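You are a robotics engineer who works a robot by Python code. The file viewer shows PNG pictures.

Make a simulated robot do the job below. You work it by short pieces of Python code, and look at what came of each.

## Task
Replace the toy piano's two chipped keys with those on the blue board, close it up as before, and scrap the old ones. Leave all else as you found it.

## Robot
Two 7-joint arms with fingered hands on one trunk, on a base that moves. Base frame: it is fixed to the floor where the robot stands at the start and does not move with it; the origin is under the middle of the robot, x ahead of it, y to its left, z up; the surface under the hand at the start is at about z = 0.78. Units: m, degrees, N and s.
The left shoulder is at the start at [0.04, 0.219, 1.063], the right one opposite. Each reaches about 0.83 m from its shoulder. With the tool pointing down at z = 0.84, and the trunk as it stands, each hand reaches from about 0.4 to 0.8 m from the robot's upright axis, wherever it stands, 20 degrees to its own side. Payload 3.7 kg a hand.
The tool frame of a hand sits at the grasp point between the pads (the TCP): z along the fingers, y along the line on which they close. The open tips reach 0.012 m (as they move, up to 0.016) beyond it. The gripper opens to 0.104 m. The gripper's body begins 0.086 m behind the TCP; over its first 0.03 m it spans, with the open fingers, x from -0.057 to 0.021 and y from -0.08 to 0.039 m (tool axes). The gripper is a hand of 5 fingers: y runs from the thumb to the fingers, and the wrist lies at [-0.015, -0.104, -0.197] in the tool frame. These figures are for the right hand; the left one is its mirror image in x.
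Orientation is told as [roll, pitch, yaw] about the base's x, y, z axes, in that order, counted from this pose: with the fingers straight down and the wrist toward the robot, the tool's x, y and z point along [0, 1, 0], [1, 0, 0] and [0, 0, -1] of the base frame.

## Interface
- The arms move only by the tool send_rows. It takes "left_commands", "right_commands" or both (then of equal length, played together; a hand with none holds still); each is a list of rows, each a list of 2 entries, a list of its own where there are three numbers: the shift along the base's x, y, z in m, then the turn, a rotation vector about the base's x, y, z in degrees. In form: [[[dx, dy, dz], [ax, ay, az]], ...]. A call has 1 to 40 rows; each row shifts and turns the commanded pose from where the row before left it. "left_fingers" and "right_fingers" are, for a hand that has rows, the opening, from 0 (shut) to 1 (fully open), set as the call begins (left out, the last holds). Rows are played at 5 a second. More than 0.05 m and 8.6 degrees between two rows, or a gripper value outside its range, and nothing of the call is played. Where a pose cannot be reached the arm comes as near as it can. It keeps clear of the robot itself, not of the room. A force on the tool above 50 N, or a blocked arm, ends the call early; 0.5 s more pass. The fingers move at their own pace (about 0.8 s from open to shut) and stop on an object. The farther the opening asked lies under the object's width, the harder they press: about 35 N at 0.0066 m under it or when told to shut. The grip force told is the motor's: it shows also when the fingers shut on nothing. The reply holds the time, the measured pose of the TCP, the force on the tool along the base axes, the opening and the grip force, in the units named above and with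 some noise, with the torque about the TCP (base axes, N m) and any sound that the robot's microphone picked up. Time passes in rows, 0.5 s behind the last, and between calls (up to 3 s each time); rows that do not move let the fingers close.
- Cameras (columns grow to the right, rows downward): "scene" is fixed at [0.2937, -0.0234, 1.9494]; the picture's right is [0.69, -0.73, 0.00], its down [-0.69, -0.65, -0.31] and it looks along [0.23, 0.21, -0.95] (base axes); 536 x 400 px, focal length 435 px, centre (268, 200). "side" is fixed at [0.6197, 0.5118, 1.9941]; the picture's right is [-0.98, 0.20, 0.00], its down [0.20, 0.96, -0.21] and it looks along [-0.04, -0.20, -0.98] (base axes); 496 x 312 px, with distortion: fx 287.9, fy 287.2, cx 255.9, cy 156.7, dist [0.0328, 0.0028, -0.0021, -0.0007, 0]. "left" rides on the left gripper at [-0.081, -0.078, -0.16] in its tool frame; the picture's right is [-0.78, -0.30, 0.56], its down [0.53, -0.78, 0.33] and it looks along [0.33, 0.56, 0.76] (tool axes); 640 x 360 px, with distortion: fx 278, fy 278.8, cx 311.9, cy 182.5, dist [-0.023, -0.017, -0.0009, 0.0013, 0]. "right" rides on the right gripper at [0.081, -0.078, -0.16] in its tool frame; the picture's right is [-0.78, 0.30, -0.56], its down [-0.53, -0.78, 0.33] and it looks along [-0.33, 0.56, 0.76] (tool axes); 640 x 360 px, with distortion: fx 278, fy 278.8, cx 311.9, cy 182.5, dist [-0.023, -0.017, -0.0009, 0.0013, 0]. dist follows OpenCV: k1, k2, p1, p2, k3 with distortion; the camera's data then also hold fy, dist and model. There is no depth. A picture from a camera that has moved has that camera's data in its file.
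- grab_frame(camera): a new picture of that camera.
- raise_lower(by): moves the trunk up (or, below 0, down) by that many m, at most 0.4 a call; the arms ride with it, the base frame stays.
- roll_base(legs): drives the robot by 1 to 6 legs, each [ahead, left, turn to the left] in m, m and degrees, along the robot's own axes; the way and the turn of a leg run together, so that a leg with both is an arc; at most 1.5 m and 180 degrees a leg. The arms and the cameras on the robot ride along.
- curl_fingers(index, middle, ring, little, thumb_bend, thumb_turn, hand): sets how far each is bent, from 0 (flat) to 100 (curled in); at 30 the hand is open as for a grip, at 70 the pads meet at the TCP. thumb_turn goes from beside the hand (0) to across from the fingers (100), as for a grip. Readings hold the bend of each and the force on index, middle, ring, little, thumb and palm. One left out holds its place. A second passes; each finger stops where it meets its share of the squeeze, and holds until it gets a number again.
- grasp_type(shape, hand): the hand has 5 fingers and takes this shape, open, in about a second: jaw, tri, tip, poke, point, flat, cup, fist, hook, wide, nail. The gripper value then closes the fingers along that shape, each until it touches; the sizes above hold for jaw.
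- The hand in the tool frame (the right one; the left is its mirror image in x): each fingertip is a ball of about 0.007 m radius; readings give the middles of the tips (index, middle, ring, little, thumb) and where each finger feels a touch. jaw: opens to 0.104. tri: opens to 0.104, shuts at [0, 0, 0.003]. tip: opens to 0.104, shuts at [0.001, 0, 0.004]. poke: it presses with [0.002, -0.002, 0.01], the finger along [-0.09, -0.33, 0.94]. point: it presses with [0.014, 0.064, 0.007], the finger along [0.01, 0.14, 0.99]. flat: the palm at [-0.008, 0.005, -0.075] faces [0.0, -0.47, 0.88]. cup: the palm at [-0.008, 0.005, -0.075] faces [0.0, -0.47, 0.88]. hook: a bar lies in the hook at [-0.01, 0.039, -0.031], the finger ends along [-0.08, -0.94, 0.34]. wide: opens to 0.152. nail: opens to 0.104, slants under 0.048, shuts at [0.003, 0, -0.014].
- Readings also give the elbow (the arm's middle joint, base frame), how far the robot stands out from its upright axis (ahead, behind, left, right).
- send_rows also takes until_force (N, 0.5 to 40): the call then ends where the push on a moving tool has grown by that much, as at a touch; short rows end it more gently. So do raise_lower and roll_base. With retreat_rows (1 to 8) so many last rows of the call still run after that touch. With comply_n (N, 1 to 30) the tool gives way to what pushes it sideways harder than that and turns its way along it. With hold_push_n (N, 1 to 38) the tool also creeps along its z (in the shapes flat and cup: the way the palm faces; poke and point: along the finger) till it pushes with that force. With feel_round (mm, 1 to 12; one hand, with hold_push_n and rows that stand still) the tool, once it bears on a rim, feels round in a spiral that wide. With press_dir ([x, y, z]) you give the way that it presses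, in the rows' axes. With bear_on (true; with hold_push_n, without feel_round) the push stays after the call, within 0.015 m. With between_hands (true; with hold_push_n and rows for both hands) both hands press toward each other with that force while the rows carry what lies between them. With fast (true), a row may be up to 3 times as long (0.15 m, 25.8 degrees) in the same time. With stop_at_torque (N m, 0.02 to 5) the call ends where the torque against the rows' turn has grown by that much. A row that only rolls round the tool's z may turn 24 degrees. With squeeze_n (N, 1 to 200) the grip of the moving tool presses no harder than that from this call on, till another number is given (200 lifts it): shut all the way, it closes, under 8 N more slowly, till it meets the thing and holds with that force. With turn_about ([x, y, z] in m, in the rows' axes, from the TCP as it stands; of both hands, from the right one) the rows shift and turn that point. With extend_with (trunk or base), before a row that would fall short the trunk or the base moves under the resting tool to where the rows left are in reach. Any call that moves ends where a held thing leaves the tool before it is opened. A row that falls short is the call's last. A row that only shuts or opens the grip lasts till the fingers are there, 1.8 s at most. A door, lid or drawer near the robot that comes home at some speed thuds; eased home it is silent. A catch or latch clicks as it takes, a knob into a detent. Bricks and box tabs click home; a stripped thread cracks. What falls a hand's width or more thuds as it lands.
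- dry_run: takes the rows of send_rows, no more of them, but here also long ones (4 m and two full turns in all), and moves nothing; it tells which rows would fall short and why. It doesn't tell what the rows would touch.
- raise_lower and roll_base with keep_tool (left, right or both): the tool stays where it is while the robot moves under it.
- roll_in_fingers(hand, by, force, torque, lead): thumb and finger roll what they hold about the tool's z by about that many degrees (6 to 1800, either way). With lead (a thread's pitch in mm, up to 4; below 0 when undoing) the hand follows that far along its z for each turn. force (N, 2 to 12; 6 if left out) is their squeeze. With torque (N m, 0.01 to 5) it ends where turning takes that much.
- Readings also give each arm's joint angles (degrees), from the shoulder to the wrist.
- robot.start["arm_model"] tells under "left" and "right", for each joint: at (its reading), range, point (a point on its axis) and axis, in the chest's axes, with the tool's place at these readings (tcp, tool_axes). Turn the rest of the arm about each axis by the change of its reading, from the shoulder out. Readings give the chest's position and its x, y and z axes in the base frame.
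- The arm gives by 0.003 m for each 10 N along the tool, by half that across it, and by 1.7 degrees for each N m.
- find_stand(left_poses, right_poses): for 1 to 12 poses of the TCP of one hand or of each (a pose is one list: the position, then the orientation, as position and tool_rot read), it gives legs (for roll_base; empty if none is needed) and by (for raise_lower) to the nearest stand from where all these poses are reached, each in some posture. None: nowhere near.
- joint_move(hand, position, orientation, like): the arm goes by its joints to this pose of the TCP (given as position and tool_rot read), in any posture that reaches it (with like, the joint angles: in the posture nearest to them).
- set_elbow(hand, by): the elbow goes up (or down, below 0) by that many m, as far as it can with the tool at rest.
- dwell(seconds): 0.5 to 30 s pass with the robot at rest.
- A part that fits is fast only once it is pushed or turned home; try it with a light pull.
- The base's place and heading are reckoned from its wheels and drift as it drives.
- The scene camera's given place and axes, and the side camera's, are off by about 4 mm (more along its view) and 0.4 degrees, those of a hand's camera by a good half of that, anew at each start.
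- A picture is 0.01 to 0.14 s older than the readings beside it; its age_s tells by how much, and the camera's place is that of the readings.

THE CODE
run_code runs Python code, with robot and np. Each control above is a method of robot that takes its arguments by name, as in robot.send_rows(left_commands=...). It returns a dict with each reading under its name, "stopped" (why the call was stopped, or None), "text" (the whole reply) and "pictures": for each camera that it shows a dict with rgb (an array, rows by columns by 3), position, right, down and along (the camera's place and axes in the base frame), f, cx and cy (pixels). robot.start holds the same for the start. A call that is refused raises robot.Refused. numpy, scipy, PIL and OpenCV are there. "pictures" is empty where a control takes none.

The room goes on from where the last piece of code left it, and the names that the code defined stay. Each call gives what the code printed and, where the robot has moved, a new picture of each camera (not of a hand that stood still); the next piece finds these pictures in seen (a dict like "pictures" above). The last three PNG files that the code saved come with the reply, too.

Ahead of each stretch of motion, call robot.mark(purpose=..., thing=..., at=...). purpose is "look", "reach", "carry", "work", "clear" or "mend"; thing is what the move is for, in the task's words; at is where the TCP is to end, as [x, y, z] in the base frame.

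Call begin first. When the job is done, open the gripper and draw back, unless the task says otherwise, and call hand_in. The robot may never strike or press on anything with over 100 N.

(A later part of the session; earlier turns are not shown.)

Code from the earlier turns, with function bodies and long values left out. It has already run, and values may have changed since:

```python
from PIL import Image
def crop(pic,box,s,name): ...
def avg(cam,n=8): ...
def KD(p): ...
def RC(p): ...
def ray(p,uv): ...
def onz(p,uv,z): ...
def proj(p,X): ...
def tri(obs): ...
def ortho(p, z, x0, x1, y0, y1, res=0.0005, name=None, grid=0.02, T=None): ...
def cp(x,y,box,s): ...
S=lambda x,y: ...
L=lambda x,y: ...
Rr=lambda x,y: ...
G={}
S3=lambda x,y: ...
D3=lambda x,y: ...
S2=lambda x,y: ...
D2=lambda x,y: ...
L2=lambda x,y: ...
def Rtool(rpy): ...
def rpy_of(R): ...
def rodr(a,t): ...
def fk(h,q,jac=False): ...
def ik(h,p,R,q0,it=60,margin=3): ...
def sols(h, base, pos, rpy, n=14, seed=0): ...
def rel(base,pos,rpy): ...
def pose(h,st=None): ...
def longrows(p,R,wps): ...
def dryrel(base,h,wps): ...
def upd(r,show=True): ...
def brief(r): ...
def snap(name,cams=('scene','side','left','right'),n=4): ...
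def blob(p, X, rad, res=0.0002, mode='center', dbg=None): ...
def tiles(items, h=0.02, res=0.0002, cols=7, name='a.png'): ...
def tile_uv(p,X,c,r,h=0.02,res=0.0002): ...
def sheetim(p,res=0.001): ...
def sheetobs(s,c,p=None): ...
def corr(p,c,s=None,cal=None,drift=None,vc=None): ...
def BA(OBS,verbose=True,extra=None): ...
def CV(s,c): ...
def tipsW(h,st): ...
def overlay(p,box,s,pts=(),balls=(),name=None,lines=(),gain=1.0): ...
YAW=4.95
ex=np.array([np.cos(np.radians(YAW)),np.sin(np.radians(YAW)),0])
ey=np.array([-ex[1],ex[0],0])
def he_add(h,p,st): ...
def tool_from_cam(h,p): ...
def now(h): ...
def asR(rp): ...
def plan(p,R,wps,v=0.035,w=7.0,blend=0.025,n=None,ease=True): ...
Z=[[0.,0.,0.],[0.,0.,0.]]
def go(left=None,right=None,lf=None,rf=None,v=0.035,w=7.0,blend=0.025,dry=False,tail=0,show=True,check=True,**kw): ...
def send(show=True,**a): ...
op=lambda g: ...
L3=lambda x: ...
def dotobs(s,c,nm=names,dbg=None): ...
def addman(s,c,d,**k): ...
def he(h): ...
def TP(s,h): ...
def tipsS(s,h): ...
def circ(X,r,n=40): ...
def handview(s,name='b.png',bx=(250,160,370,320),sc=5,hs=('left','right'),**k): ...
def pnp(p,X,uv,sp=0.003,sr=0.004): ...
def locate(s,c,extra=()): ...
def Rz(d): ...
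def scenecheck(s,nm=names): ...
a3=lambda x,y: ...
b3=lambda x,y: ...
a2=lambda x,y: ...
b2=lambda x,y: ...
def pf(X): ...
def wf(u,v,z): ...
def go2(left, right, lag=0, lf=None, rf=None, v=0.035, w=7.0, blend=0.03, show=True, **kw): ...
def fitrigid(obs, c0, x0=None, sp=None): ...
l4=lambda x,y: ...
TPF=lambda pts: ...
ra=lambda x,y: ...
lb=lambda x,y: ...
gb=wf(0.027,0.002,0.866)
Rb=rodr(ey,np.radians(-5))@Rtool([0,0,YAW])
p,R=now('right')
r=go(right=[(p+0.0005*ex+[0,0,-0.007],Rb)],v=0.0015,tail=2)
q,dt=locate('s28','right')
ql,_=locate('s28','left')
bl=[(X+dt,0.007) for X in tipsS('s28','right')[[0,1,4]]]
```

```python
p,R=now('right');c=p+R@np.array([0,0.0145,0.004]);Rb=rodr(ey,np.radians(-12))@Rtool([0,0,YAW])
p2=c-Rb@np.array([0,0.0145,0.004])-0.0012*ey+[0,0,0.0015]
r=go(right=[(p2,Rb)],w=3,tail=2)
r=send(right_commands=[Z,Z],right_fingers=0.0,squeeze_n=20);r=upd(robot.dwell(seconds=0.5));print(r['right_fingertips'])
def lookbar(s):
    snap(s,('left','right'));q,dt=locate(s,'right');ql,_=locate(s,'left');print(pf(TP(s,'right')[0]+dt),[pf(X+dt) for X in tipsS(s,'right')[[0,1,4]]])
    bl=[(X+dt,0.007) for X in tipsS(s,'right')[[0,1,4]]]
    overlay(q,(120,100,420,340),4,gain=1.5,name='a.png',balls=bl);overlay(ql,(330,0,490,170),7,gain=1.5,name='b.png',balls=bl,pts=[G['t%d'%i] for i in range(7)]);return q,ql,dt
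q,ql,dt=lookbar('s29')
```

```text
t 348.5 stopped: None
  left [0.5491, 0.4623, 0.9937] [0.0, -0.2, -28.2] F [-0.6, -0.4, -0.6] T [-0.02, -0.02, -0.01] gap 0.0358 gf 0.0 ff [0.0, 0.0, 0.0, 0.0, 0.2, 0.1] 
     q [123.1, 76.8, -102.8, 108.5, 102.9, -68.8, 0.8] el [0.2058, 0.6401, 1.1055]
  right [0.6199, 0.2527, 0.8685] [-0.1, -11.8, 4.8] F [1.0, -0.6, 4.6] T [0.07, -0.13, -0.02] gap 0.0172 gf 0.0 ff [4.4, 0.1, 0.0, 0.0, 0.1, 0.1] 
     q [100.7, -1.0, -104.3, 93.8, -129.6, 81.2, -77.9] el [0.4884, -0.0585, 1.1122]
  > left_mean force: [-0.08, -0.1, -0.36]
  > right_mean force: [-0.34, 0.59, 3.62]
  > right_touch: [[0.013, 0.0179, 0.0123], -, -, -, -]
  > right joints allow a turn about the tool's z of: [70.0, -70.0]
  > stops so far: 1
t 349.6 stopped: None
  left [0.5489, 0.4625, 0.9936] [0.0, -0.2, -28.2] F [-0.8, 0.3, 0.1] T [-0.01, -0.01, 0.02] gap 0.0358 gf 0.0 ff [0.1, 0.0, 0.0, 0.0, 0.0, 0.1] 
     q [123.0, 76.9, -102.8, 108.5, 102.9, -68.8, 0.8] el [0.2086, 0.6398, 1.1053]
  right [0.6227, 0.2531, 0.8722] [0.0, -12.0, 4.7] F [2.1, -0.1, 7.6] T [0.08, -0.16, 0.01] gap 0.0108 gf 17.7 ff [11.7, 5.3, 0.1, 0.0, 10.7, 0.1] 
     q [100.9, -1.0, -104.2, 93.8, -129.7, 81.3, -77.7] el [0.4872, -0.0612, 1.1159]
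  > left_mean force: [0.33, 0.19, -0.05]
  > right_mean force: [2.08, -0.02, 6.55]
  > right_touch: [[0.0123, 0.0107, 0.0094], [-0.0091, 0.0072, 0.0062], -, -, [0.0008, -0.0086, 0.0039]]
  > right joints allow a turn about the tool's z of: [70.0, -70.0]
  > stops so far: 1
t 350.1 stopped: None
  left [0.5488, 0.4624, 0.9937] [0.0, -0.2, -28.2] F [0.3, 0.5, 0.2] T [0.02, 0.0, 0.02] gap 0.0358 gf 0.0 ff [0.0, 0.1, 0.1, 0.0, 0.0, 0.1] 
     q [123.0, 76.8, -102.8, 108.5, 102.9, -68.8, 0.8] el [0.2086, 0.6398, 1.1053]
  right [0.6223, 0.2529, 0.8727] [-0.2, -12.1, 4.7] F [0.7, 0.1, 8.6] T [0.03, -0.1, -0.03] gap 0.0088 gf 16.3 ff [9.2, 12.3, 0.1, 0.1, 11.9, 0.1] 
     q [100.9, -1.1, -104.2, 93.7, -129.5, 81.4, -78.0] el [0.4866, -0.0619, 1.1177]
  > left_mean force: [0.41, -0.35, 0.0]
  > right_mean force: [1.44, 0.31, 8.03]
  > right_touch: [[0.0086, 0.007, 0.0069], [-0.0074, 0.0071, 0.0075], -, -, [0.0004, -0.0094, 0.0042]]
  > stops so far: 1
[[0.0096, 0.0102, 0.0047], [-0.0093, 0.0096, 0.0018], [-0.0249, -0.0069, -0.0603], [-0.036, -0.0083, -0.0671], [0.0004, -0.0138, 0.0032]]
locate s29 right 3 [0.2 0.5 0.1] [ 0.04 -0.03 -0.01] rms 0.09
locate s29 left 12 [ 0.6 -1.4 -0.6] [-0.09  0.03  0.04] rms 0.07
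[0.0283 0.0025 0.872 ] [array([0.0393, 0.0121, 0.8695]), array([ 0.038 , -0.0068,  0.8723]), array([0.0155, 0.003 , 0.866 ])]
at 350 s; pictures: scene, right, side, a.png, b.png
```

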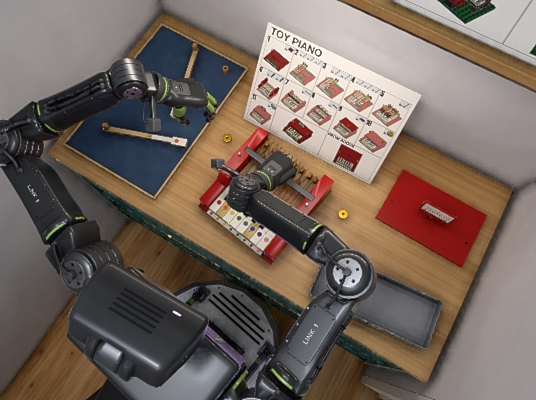

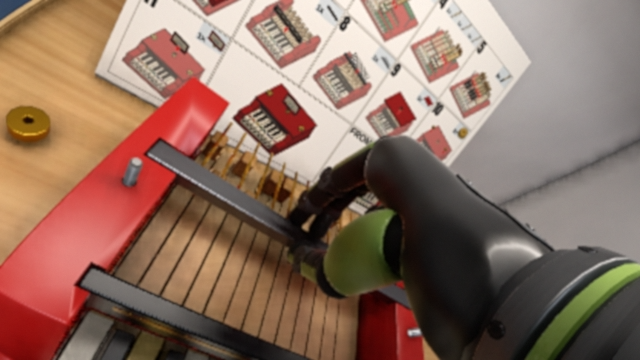

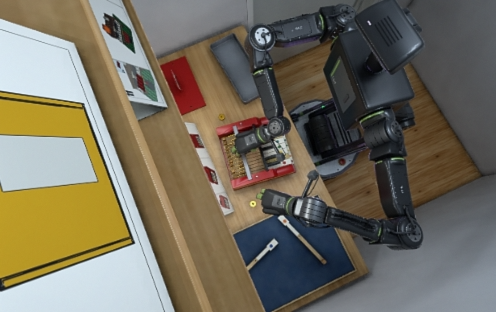

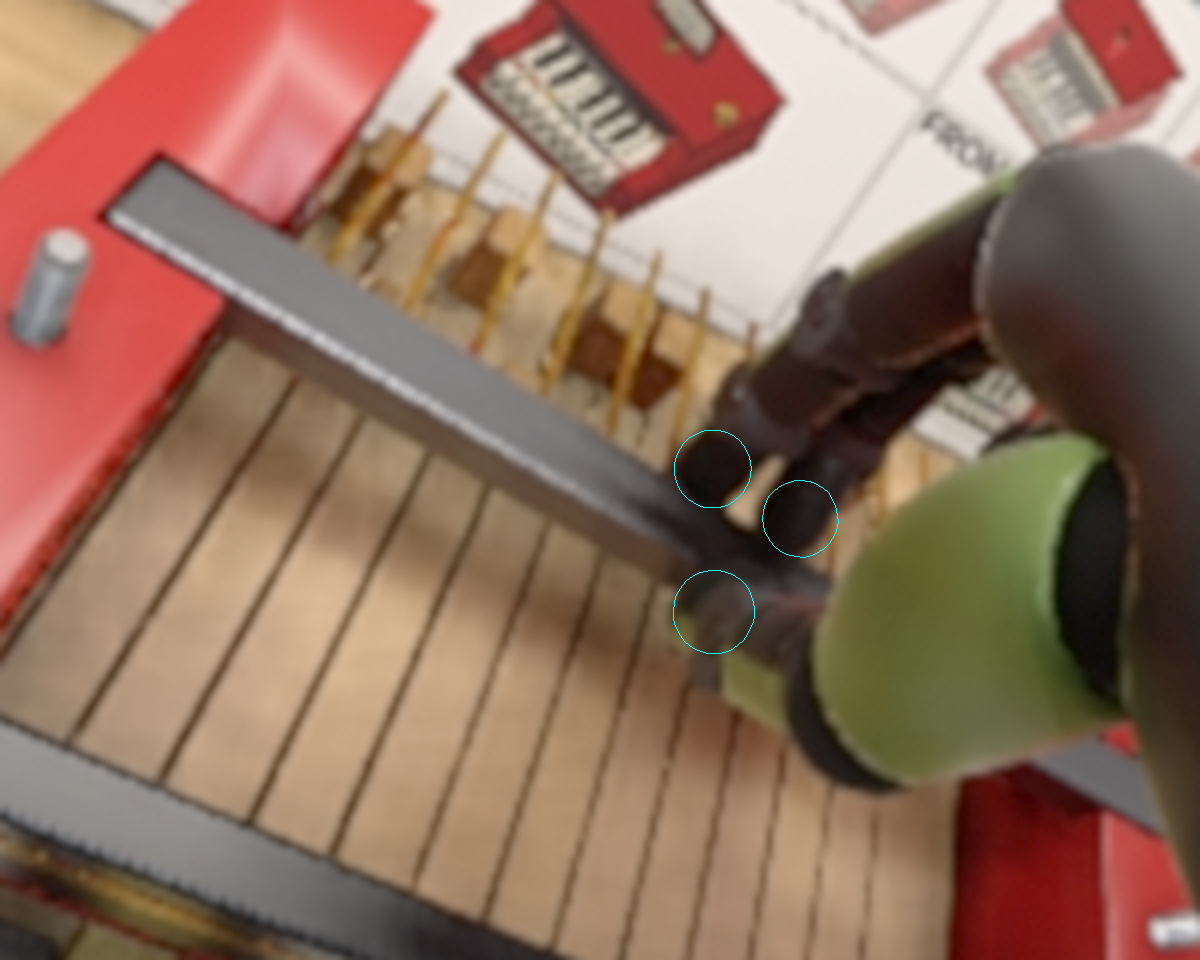

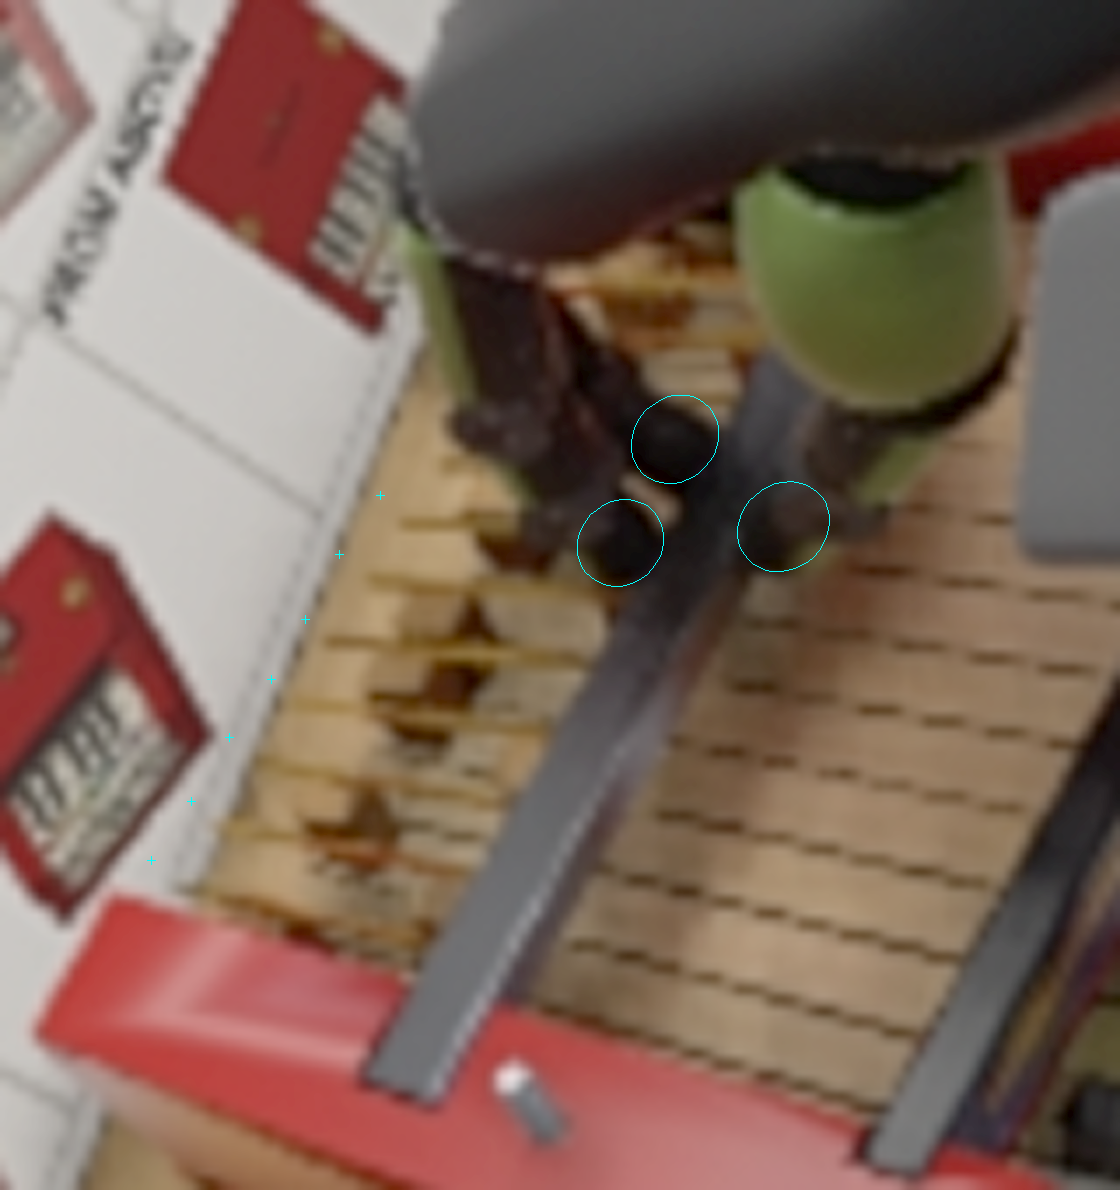

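```python
p,R=now('right');Rb=rodr(ey,np.radians(-6))@Rtool([0,0,YAW])
gb=wf(0.0275,-0.003,0.866)
robot.mark(purpose='mend',thing='tine bar (grip anew in a gap between the tines)',at=L3(gb))
r=go(right=[(p+[0,0,0.006],R),(gb+[0,0,0.024],Rb)],rf=op(0.026),v=0.008,show=False)
r=upd(robot.grasp_type(shape='tip',hand='right'),False)
p,R=now('right');print(pf(p))
r=go(right=[(gb+[0,0,0.010]-[0.0005,0,0],Rb)],rf=op(0.018),v=0.005,tail=1);print(r['right_fingertips'])
q,ql,dt=lookbar('s30')
ims=[ortho(pp,0.8615,0.015,0.105,-0.045,0.045,0.00015,None,0.01,T=TPF) for pp in(q,ql)]
Image.fromarray(np.hstack(ims)).save('c.png')
```

```text
[ 0.026  -0.0025  0.8854]
t 354.0 stopped: None
  left [0.5491, 0.4625, 0.9936] [0.0, -0.2, -28.2] F [0.1, -0.1, -0.2] T [0.02, -0.01, -0.02] gap 0.0358 gf 0.0 ff [0.0, 0.1, 0.1, 0.0, 0.0, 0.0] 
     q [123.1, 76.9, -102.8, 108.6, 102.9, -68.8, 0.8] el [0.2086, 0.6398, 1.1053]
  right [0.6215, 0.2469, 0.8769] [-0.1, -5.7, 5.1] F [-0.5, 0.3, -0.6] T [0.01, 0.01, 0.02] gap 0.0211 gf 1.1 ff [0.1, 0.0, 0.0, 0.1, 0.0, 0.1] 
     q [101.1, 0.7, -101.4, 91.2, -122.4, 79.6, -84.5] el [0.4878, -0.0688, 1.1178]
  > right joints allow a turn about the tool's z of: [70.0, -60.0]
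  > stops so far: 1
[[-0.0002, 0.0163, 0.0046], [-0.0093, -0.0043, -0.0463], [-0.0254, -0.0069, -0.0568], [-0.0363, -0.0085, -0.0617], [0.0002, -0.0179, 0.0029]]
locate s30 right 4 [ 0.3  0.9 -0.2] [ 0.05 -0.03  0.  ] rms 0.18
locate s30 left 12 [ 0.9 -1.3 -0.6] [-0.12  0.05  0.02] rms 0.10
[ 0.0276 -0.0031  0.8765] [array([ 0.0443, -0.0032,  0.8735]), array([ 0.0188, -0.0124,  0.9221]), array([ 0.0101, -0.003 ,  0.8718])]
at 354 s; pictures: scene, right, side, a.png, b.png, c.png
```

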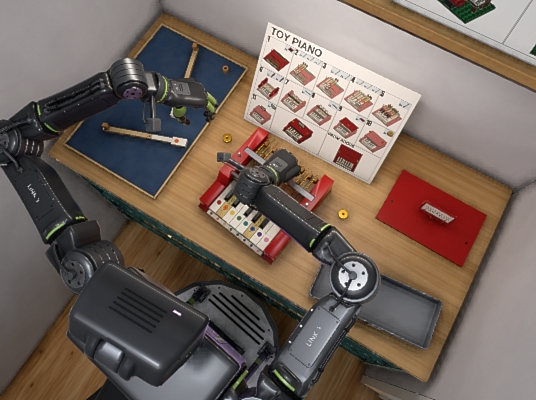

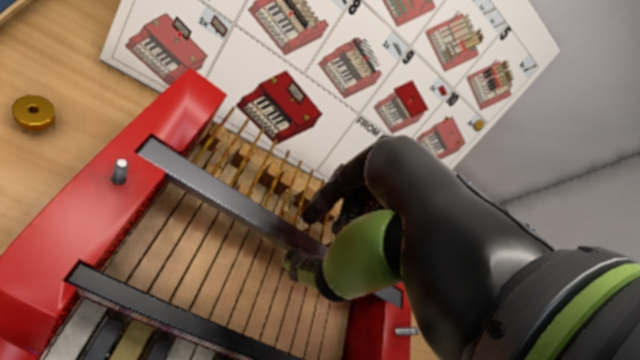

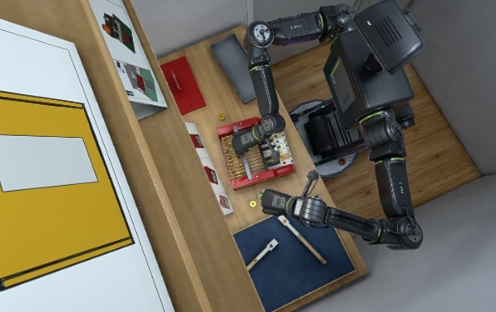

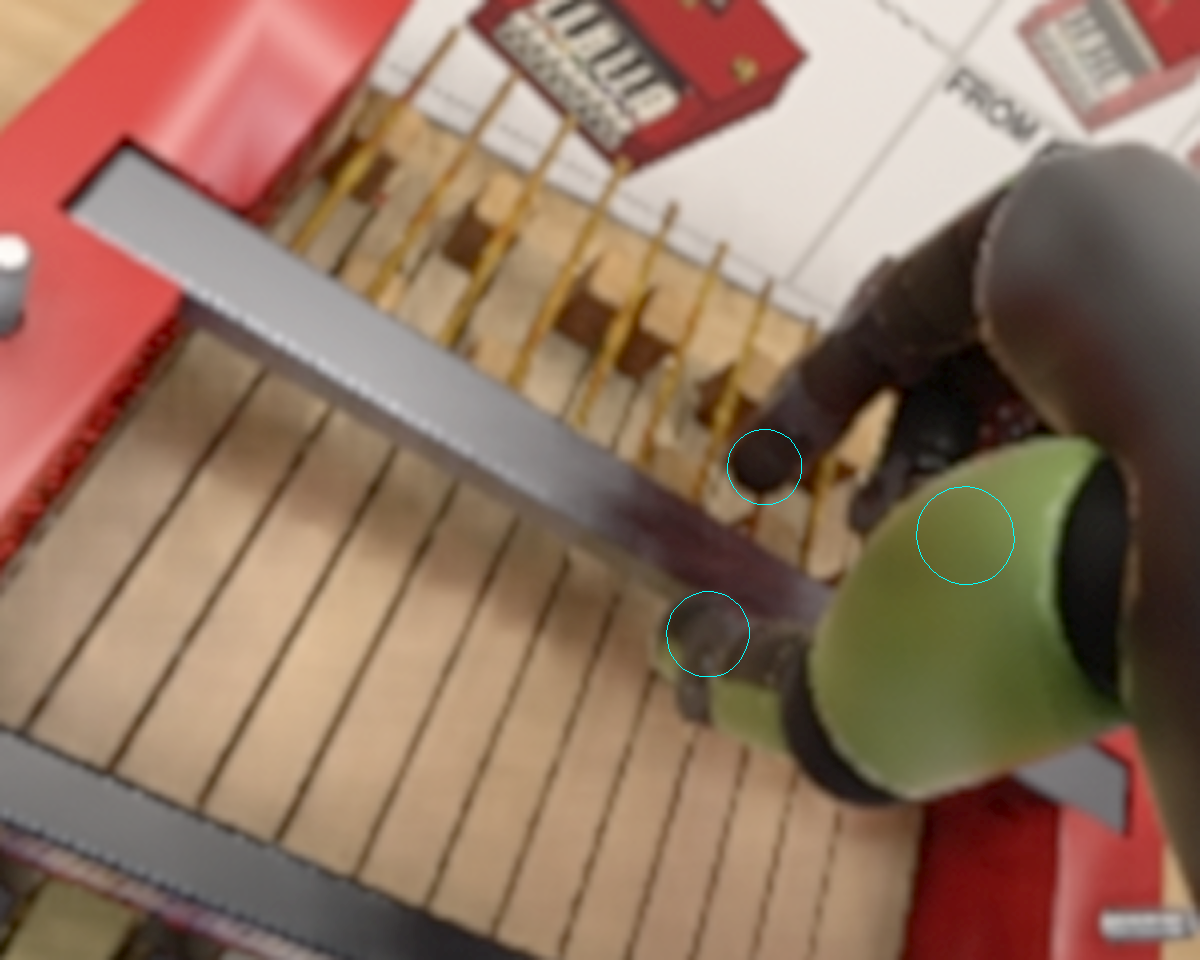

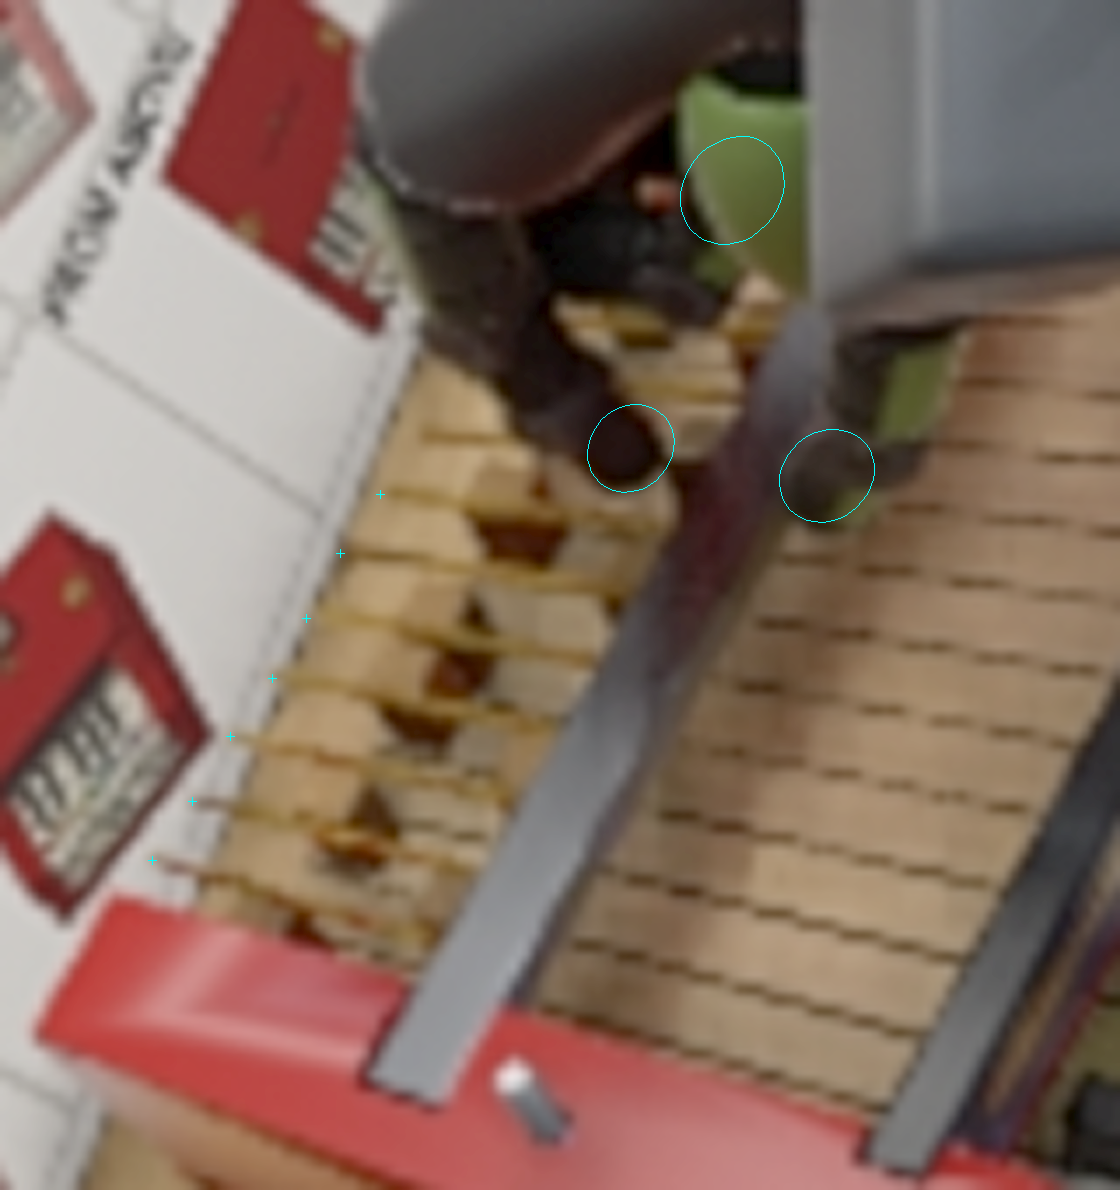

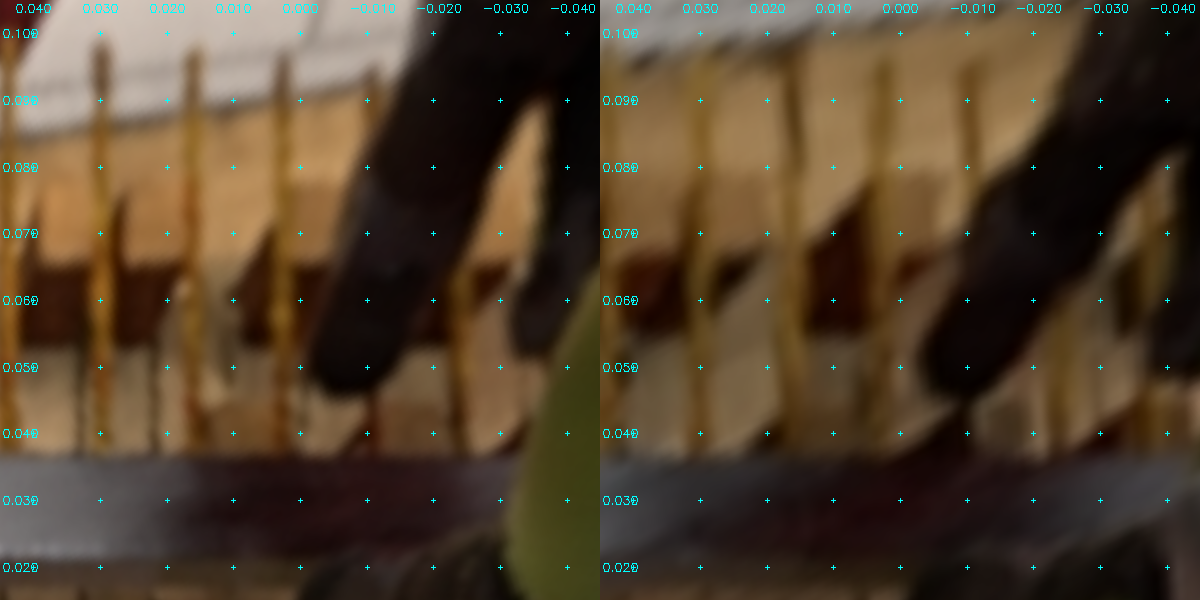

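```python
p,R=now('right')
r=go(right=[(p-0.0007*ey-0.0005*ex+[0,0,-0.014],Rb)],v=0.002,until_force=3.5);print(r['right_fingertips'])
q,ql,dt=lookbar('s31')
```

```text
t 356.1 stopped: None
  left [0.5492, 0.4625, 0.9935] [0.0, -0.2, -28.2] F [-0.2, 1.3, 0.7] T [0.02, 0.02, -0.03] gap 0.0358 gf 0.1 ff [0.1, 0.1, 0.1, 0.1, 0.1, 0.0] 
     q [123.1, 76.9, -102.8, 108.6, 102.9, -68.8, 0.8] el [0.2086, 0.6398, 1.1053]
  right [0.6205, 0.2456, 0.8632] [-0.2, -6.0, 4.9] F [0.5, -0.7, 2.1] T [0.01, -0.01, 0.0] gap 0.0173 gf 0.0 ff [3.5, 0.1, 0.0, 0.1, 0.1, 0.1] 
     q [100.0, 0.5, -102.8, 91.6, -124.2, 79.4, -82.7] el [0.4897, -0.066, 1.1098]
  > right_touch: [[0.0015, 0.0172, 0.0034], -, -, -, -]
  > right joints allow a turn about the tool's z of: [70.0, -60.0]
  > stops so far: 1
[[0.0, 0.0161, 0.0036], [-0.0093, -0.0043, -0.0463], [-0.0247, -0.0076, -0.0548], [-0.0363, -0.0085, -0.0617], [0.0005, -0.0168, 0.0022]]
locate s31 right 4 [ 0.  -0.4 -0.3] [-0.04 -0.01 -0.04] rms 0.14
locate s31 left 12 [ 0.7 -1.4 -0.6] [-0.1   0.04  0.02] rms 0.09
[ 0.0275 -0.0044  0.8625] [array([ 0.0438, -0.0045,  0.8606]), array([ 0.0183, -0.0136,  0.9081]), array([ 0.011 , -0.0039,  0.8586])]
at 356 s; pictures: scene, right, side, a.png, b.png
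```

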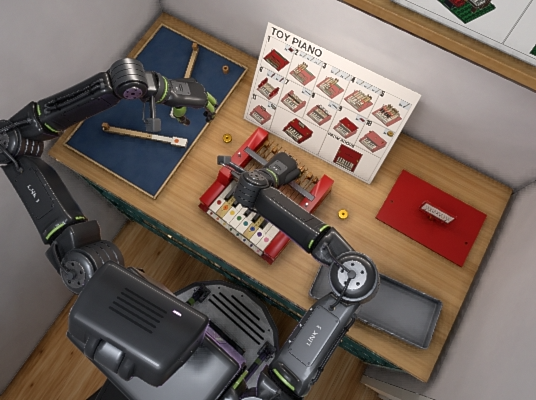

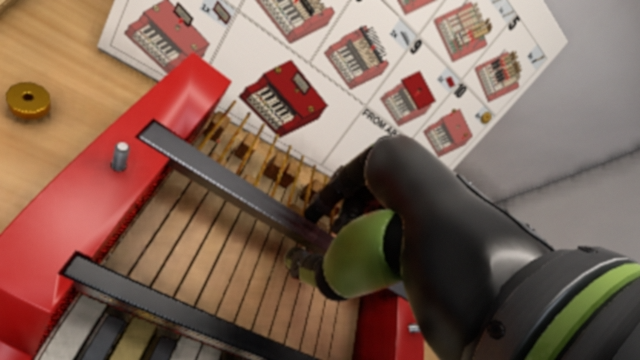

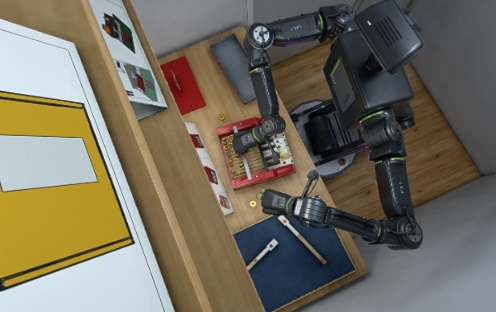

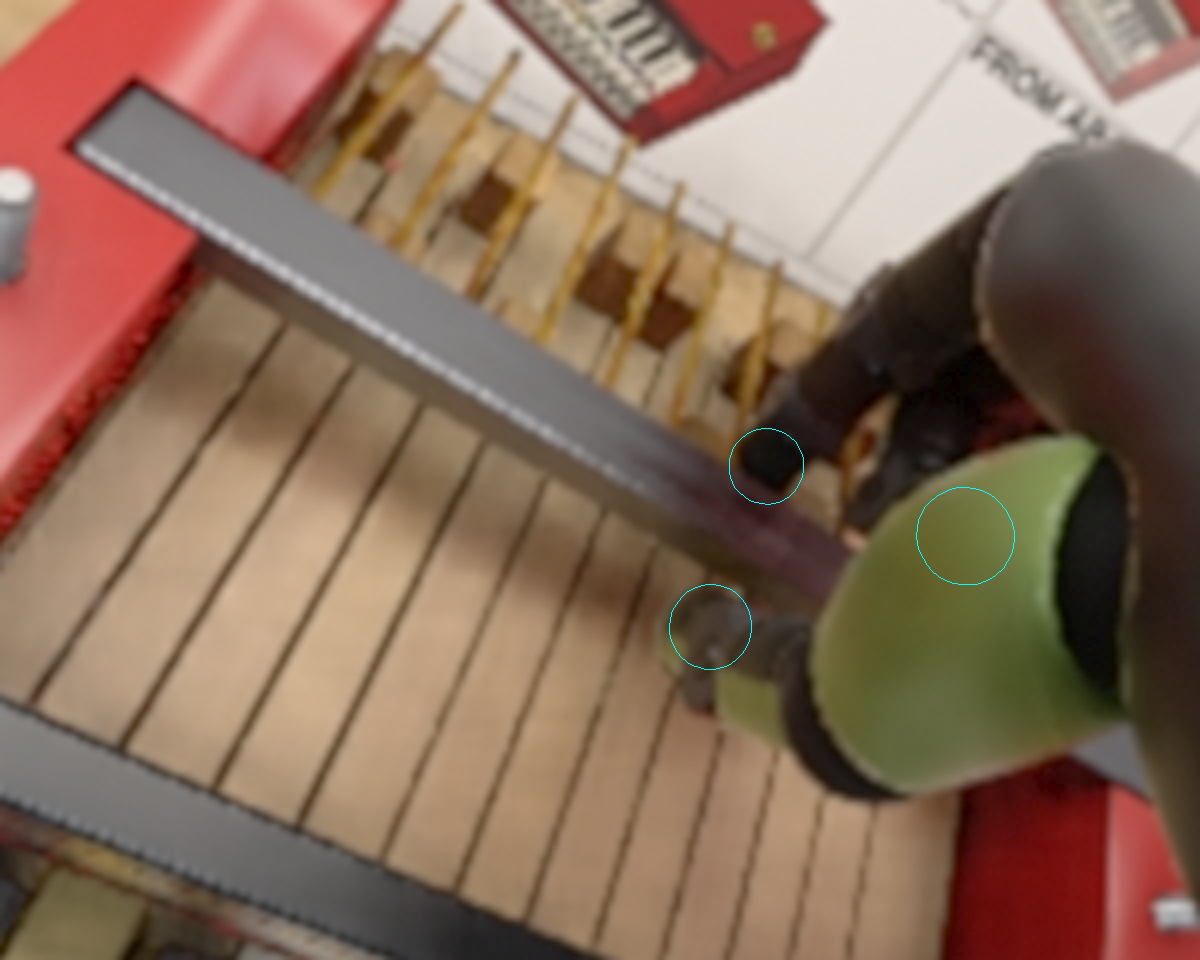

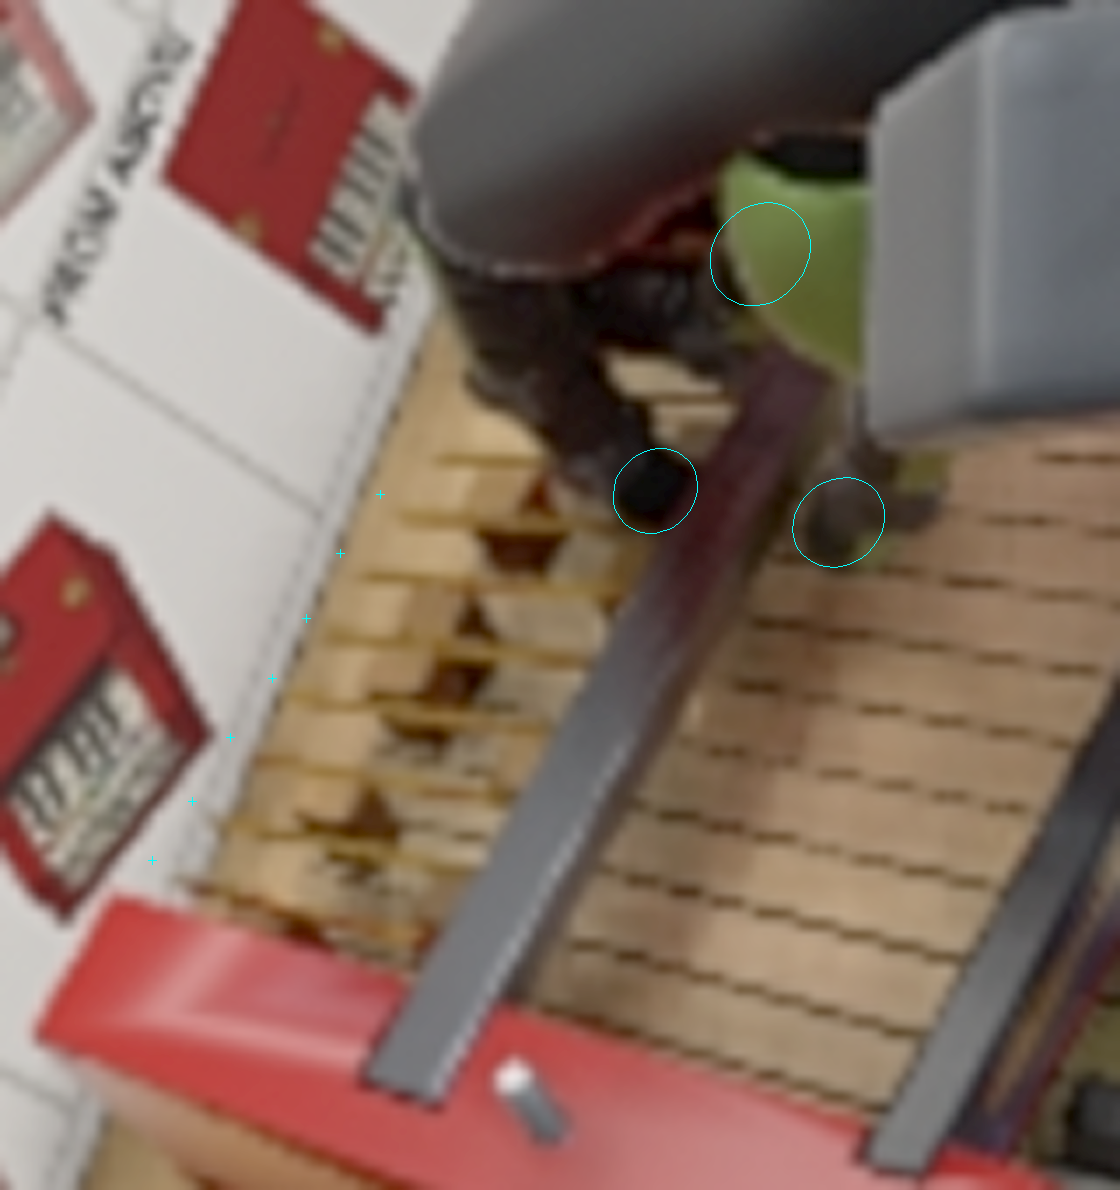

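```python
p,R=now('right')
r=go(right=[(p+[0,0,0.002],R)],v=0.002,show=False)
r=send(right_commands=[Z,Z],right_fingers=0.0,squeeze_n=20);print(r['right_fingertips'])
snap('s32',('left','right'));q,dt=locate('s32','right');BAR={'tool':now('right'),'dt':dt,'q':q}
p,R=now('right')
robot.mark(purpose='carry',thing='tine bar (to the table behind the tray)',at=[0.675,-0.13,0.79])
r=go(right=[(p+[0,0,0.007],R)],v=0.002,tail=3);print(r['right_fingertips'])
q,ql,dt=lookbar('s33')
```

```text
t 358.5 stopped: None
  left [0.549, 0.4623, 0.9936] [0.0, -0.2, -28.2] F [0.7, -0.1, 0.2] T [-0.02, 0.03, 0.0] gap 0.0358 gf 0.0 ff [0.0, 0.0, 0.1, 0.0, 0.0, 0.1] 
     q [123.1, 76.9, -102.8, 108.6, 102.9, -68.8, 0.8] el [0.2086, 0.6398, 1.1053]
  right [0.6209, 0.246, 0.8639] [-0.3, -6.0, 4.9] F [0.0, 0.1, -0.1] T [-0.01, 0.02, 0.0] gap 0.0091 gf 11.7 ff [19.3, 0.0, 0.1, 0.1, 16.5, 0.0] 
     q [100.1, 0.4, -102.7, 91.5, -123.9, 79.5, -82.9] el [0.4882, -0.0687, 1.1116]
  > left_mean force: [-0.28, 0.16, -0.09]
  > right_mean force: [0.35, -0.72, 0.75]
  > right_touch: [[0.0011, 0.0094, 0.004], -, -, -, [-0.0003, -0.0079, 0.0028]]
  > right joints allow a turn about the tool's z of: [70.0, -60.0]
  > stops so far: 1
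[[0.0008, 0.0118, 0.0045], [-0.0091, -0.0031, -0.0503], [-0.0245, -0.0073, -0.0579], [-0.0361, -0.0085, -0.0641], [0.0002, -0.013, 0.0024]]
locate s32 right 4 [ 0.8 -0.1  0.3] [ 0.06 -0.04 -0.07] rms 0.12
t 360.4 stopped: None
  left [0.5492, 0.4625, 0.9934] [0.0, -0.2, -28.2] F [0.3, 0.5, 0.3] T [0.0, -0.02, 0.0] gap 0.0358 gf 0.1 ff [0.1, 0.1, 0.0, 0.0, 0.0, 0.0] 
     q [123.0, 77.0, -102.9, 108.8, 102.7, -68.6, 0.8] el [0.2085, 0.6395, 1.1069]
  right [0.6206, 0.2479, 0.8704] [-0.1, -6.1, 4.8] F [0.3, -1.1, -2.7] T [-0.03, 0.03, -0.05] gap 0.0086 gf 20.2 ff [21.6, 0.1, 0.0, 0.0, 18.3, 0.1] 
     q [99.8, 0.7, -101.4, 91.7, -124.4, 80.5, -83.4] el [0.4924, -0.0696, 1.11]
  > left_mean force: [0.1, -0.06, 0.28]
  > right_mean force: [0.23, -0.33, -2.8]
  > right_touch: [[0.0014, 0.0095, 0.0046], -, -, -, [0.001, -0.0079, 0.0026]]
  > right joints allow a turn about the tool's z of: [70.0, -60.0]
  > stops so far: 1
[[0.0028, 0.0119, 0.0052], [-0.0084, -0.0019, -0.0575], [-0.0252, -0.0033, -0.0649], [-0.0374, -0.0055, -0.07], [0.0006, -0.0142, 0.0028]]
locate s33 right 6 [-0.8 -0.3 -0.4] [ 0.02  0.01 -0.02] rms 0.16
locate s33 left 12 [ 0.8 -1.3 -0.5] [-0.09  0.04  0.03] rms 0.08
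[ 0.0277 -0.0035  0.8703] [array([ 0.0401, -0.0008,  0.8665]), array([ 0.0196, -0.0119,  0.9273]), array([ 0.0139, -0.0028,  0.866 ])]
at 360 s; pictures: scene, right, side, a.png, b.png
```

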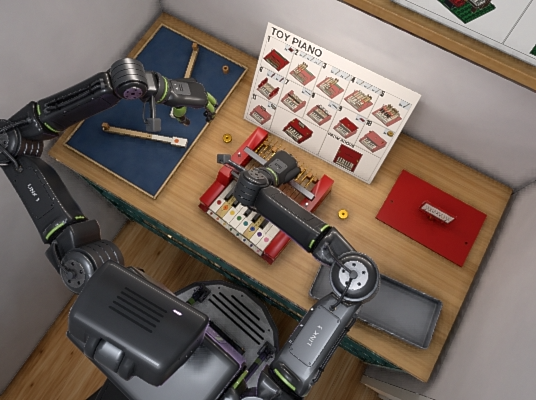

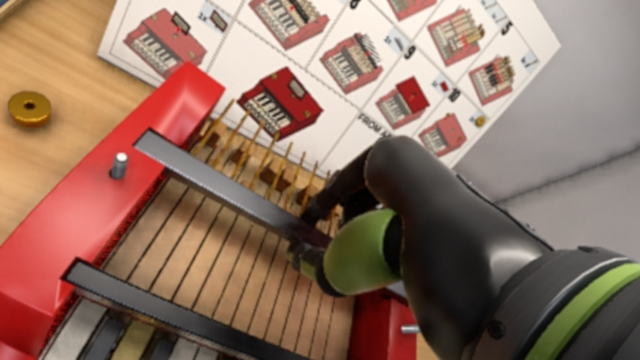

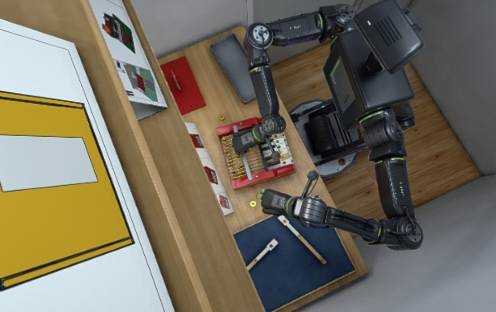

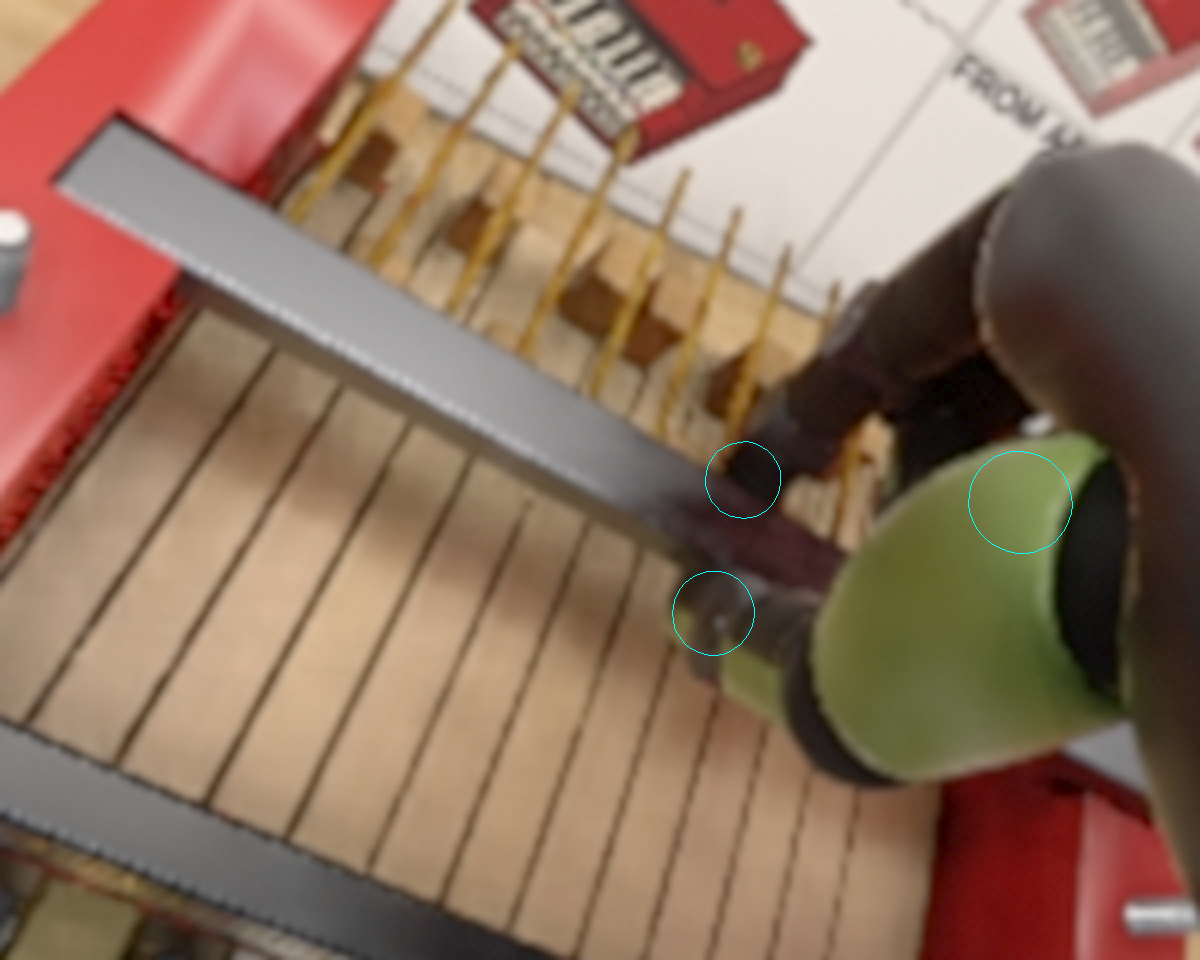

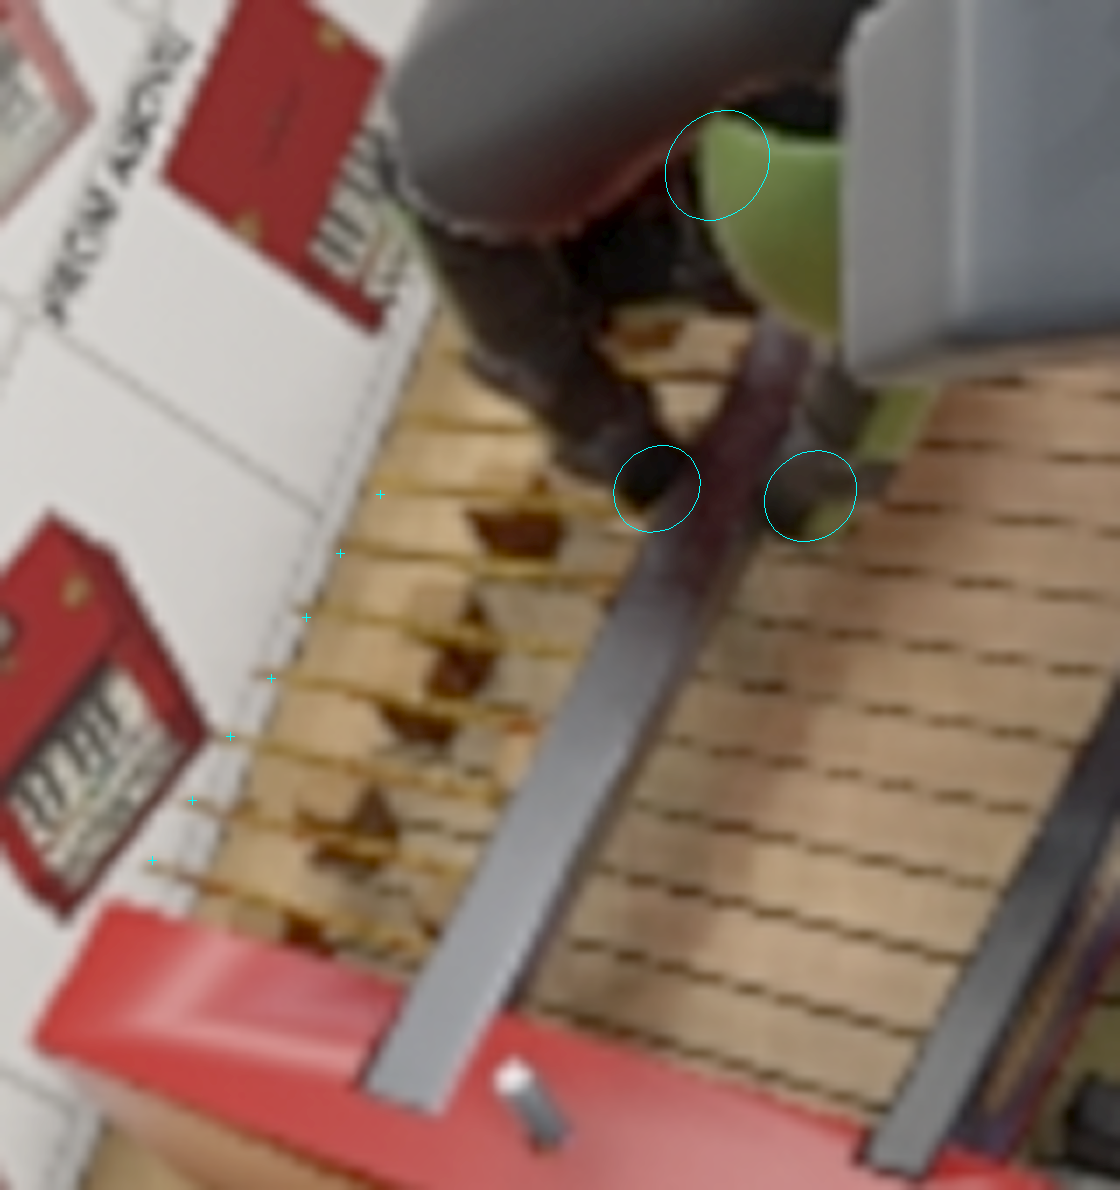

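```python
p,R=now('right')
r=go(right=[(p-0.001*ey+[0,0,0.016],R)],v=0.003,tail=2);print(r['right_fingertips'])
q,ql,dt=lookbar('s34')
```

```text
t 362.5 stopped: None
  left [0.5492, 0.4626, 0.9935] [0.0, -0.2, -28.2] F [0.3, -1.2, -0.5] T [0.01, -0.01, 0.01] gap 0.0358 gf 0.0 ff [0.0, 0.0, 0.0, 0.0, 0.0, 0.0] 
     q [123.0, 77.0, -102.9, 108.8, 102.7, -68.6, 0.8] el [0.2085, 0.6395, 1.1069]
  right [0.621, 0.2448, 0.8876] [-0.1, -6.1, 4.9] F [-0.1, -0.2, -2.6] T [-0.01, 0.05, -0.04] gap 0.0082 gf 20.3 ff [21.3, 0.0, 0.1, 0.0, 18.5, 0.0] 
     q [101.4, 1.2, -100.1, 92.0, -122.7, 81.2, -84.7] el [0.4889, -0.0705, 1.1204]
  > left_mean force: [0.09, -0.32, -0.22]
  > right_mean force: [-0.13, -0.01, -3.14]
  > right_touch: [[0.0024, 0.0096, 0.0045], -, -, -, [0.0007, -0.0074, 0.0033]]
  > right joints allow a turn about the tool's z of: [70.0, -60.0]
  > stops so far: 1
[[0.0028, 0.0119, 0.0052], [-0.0084, -0.0019, -0.0575], [-0.0252, -0.0033, -0.0649], [-0.0374, -0.0055, -0.07], [-0.0001, -0.0125, 0.004]]
locate s34 right 4 [ 0.2  0.5 -0.3] [ 0.05 -0.01 -0.02] rms 0.14
locate s34 left 12 [ 0.8 -1.4 -0.6] [-0.1   0.05  0.03] rms 0.08
[ 0.0274 -0.0053  0.8871] [array([ 0.0398, -0.0025,  0.8832]), array([ 0.0194, -0.0136,  0.9441]), array([ 0.0154, -0.0054,  0.8818])]
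at 363 s; pictures: scene, right, side, a.png, b.png
```

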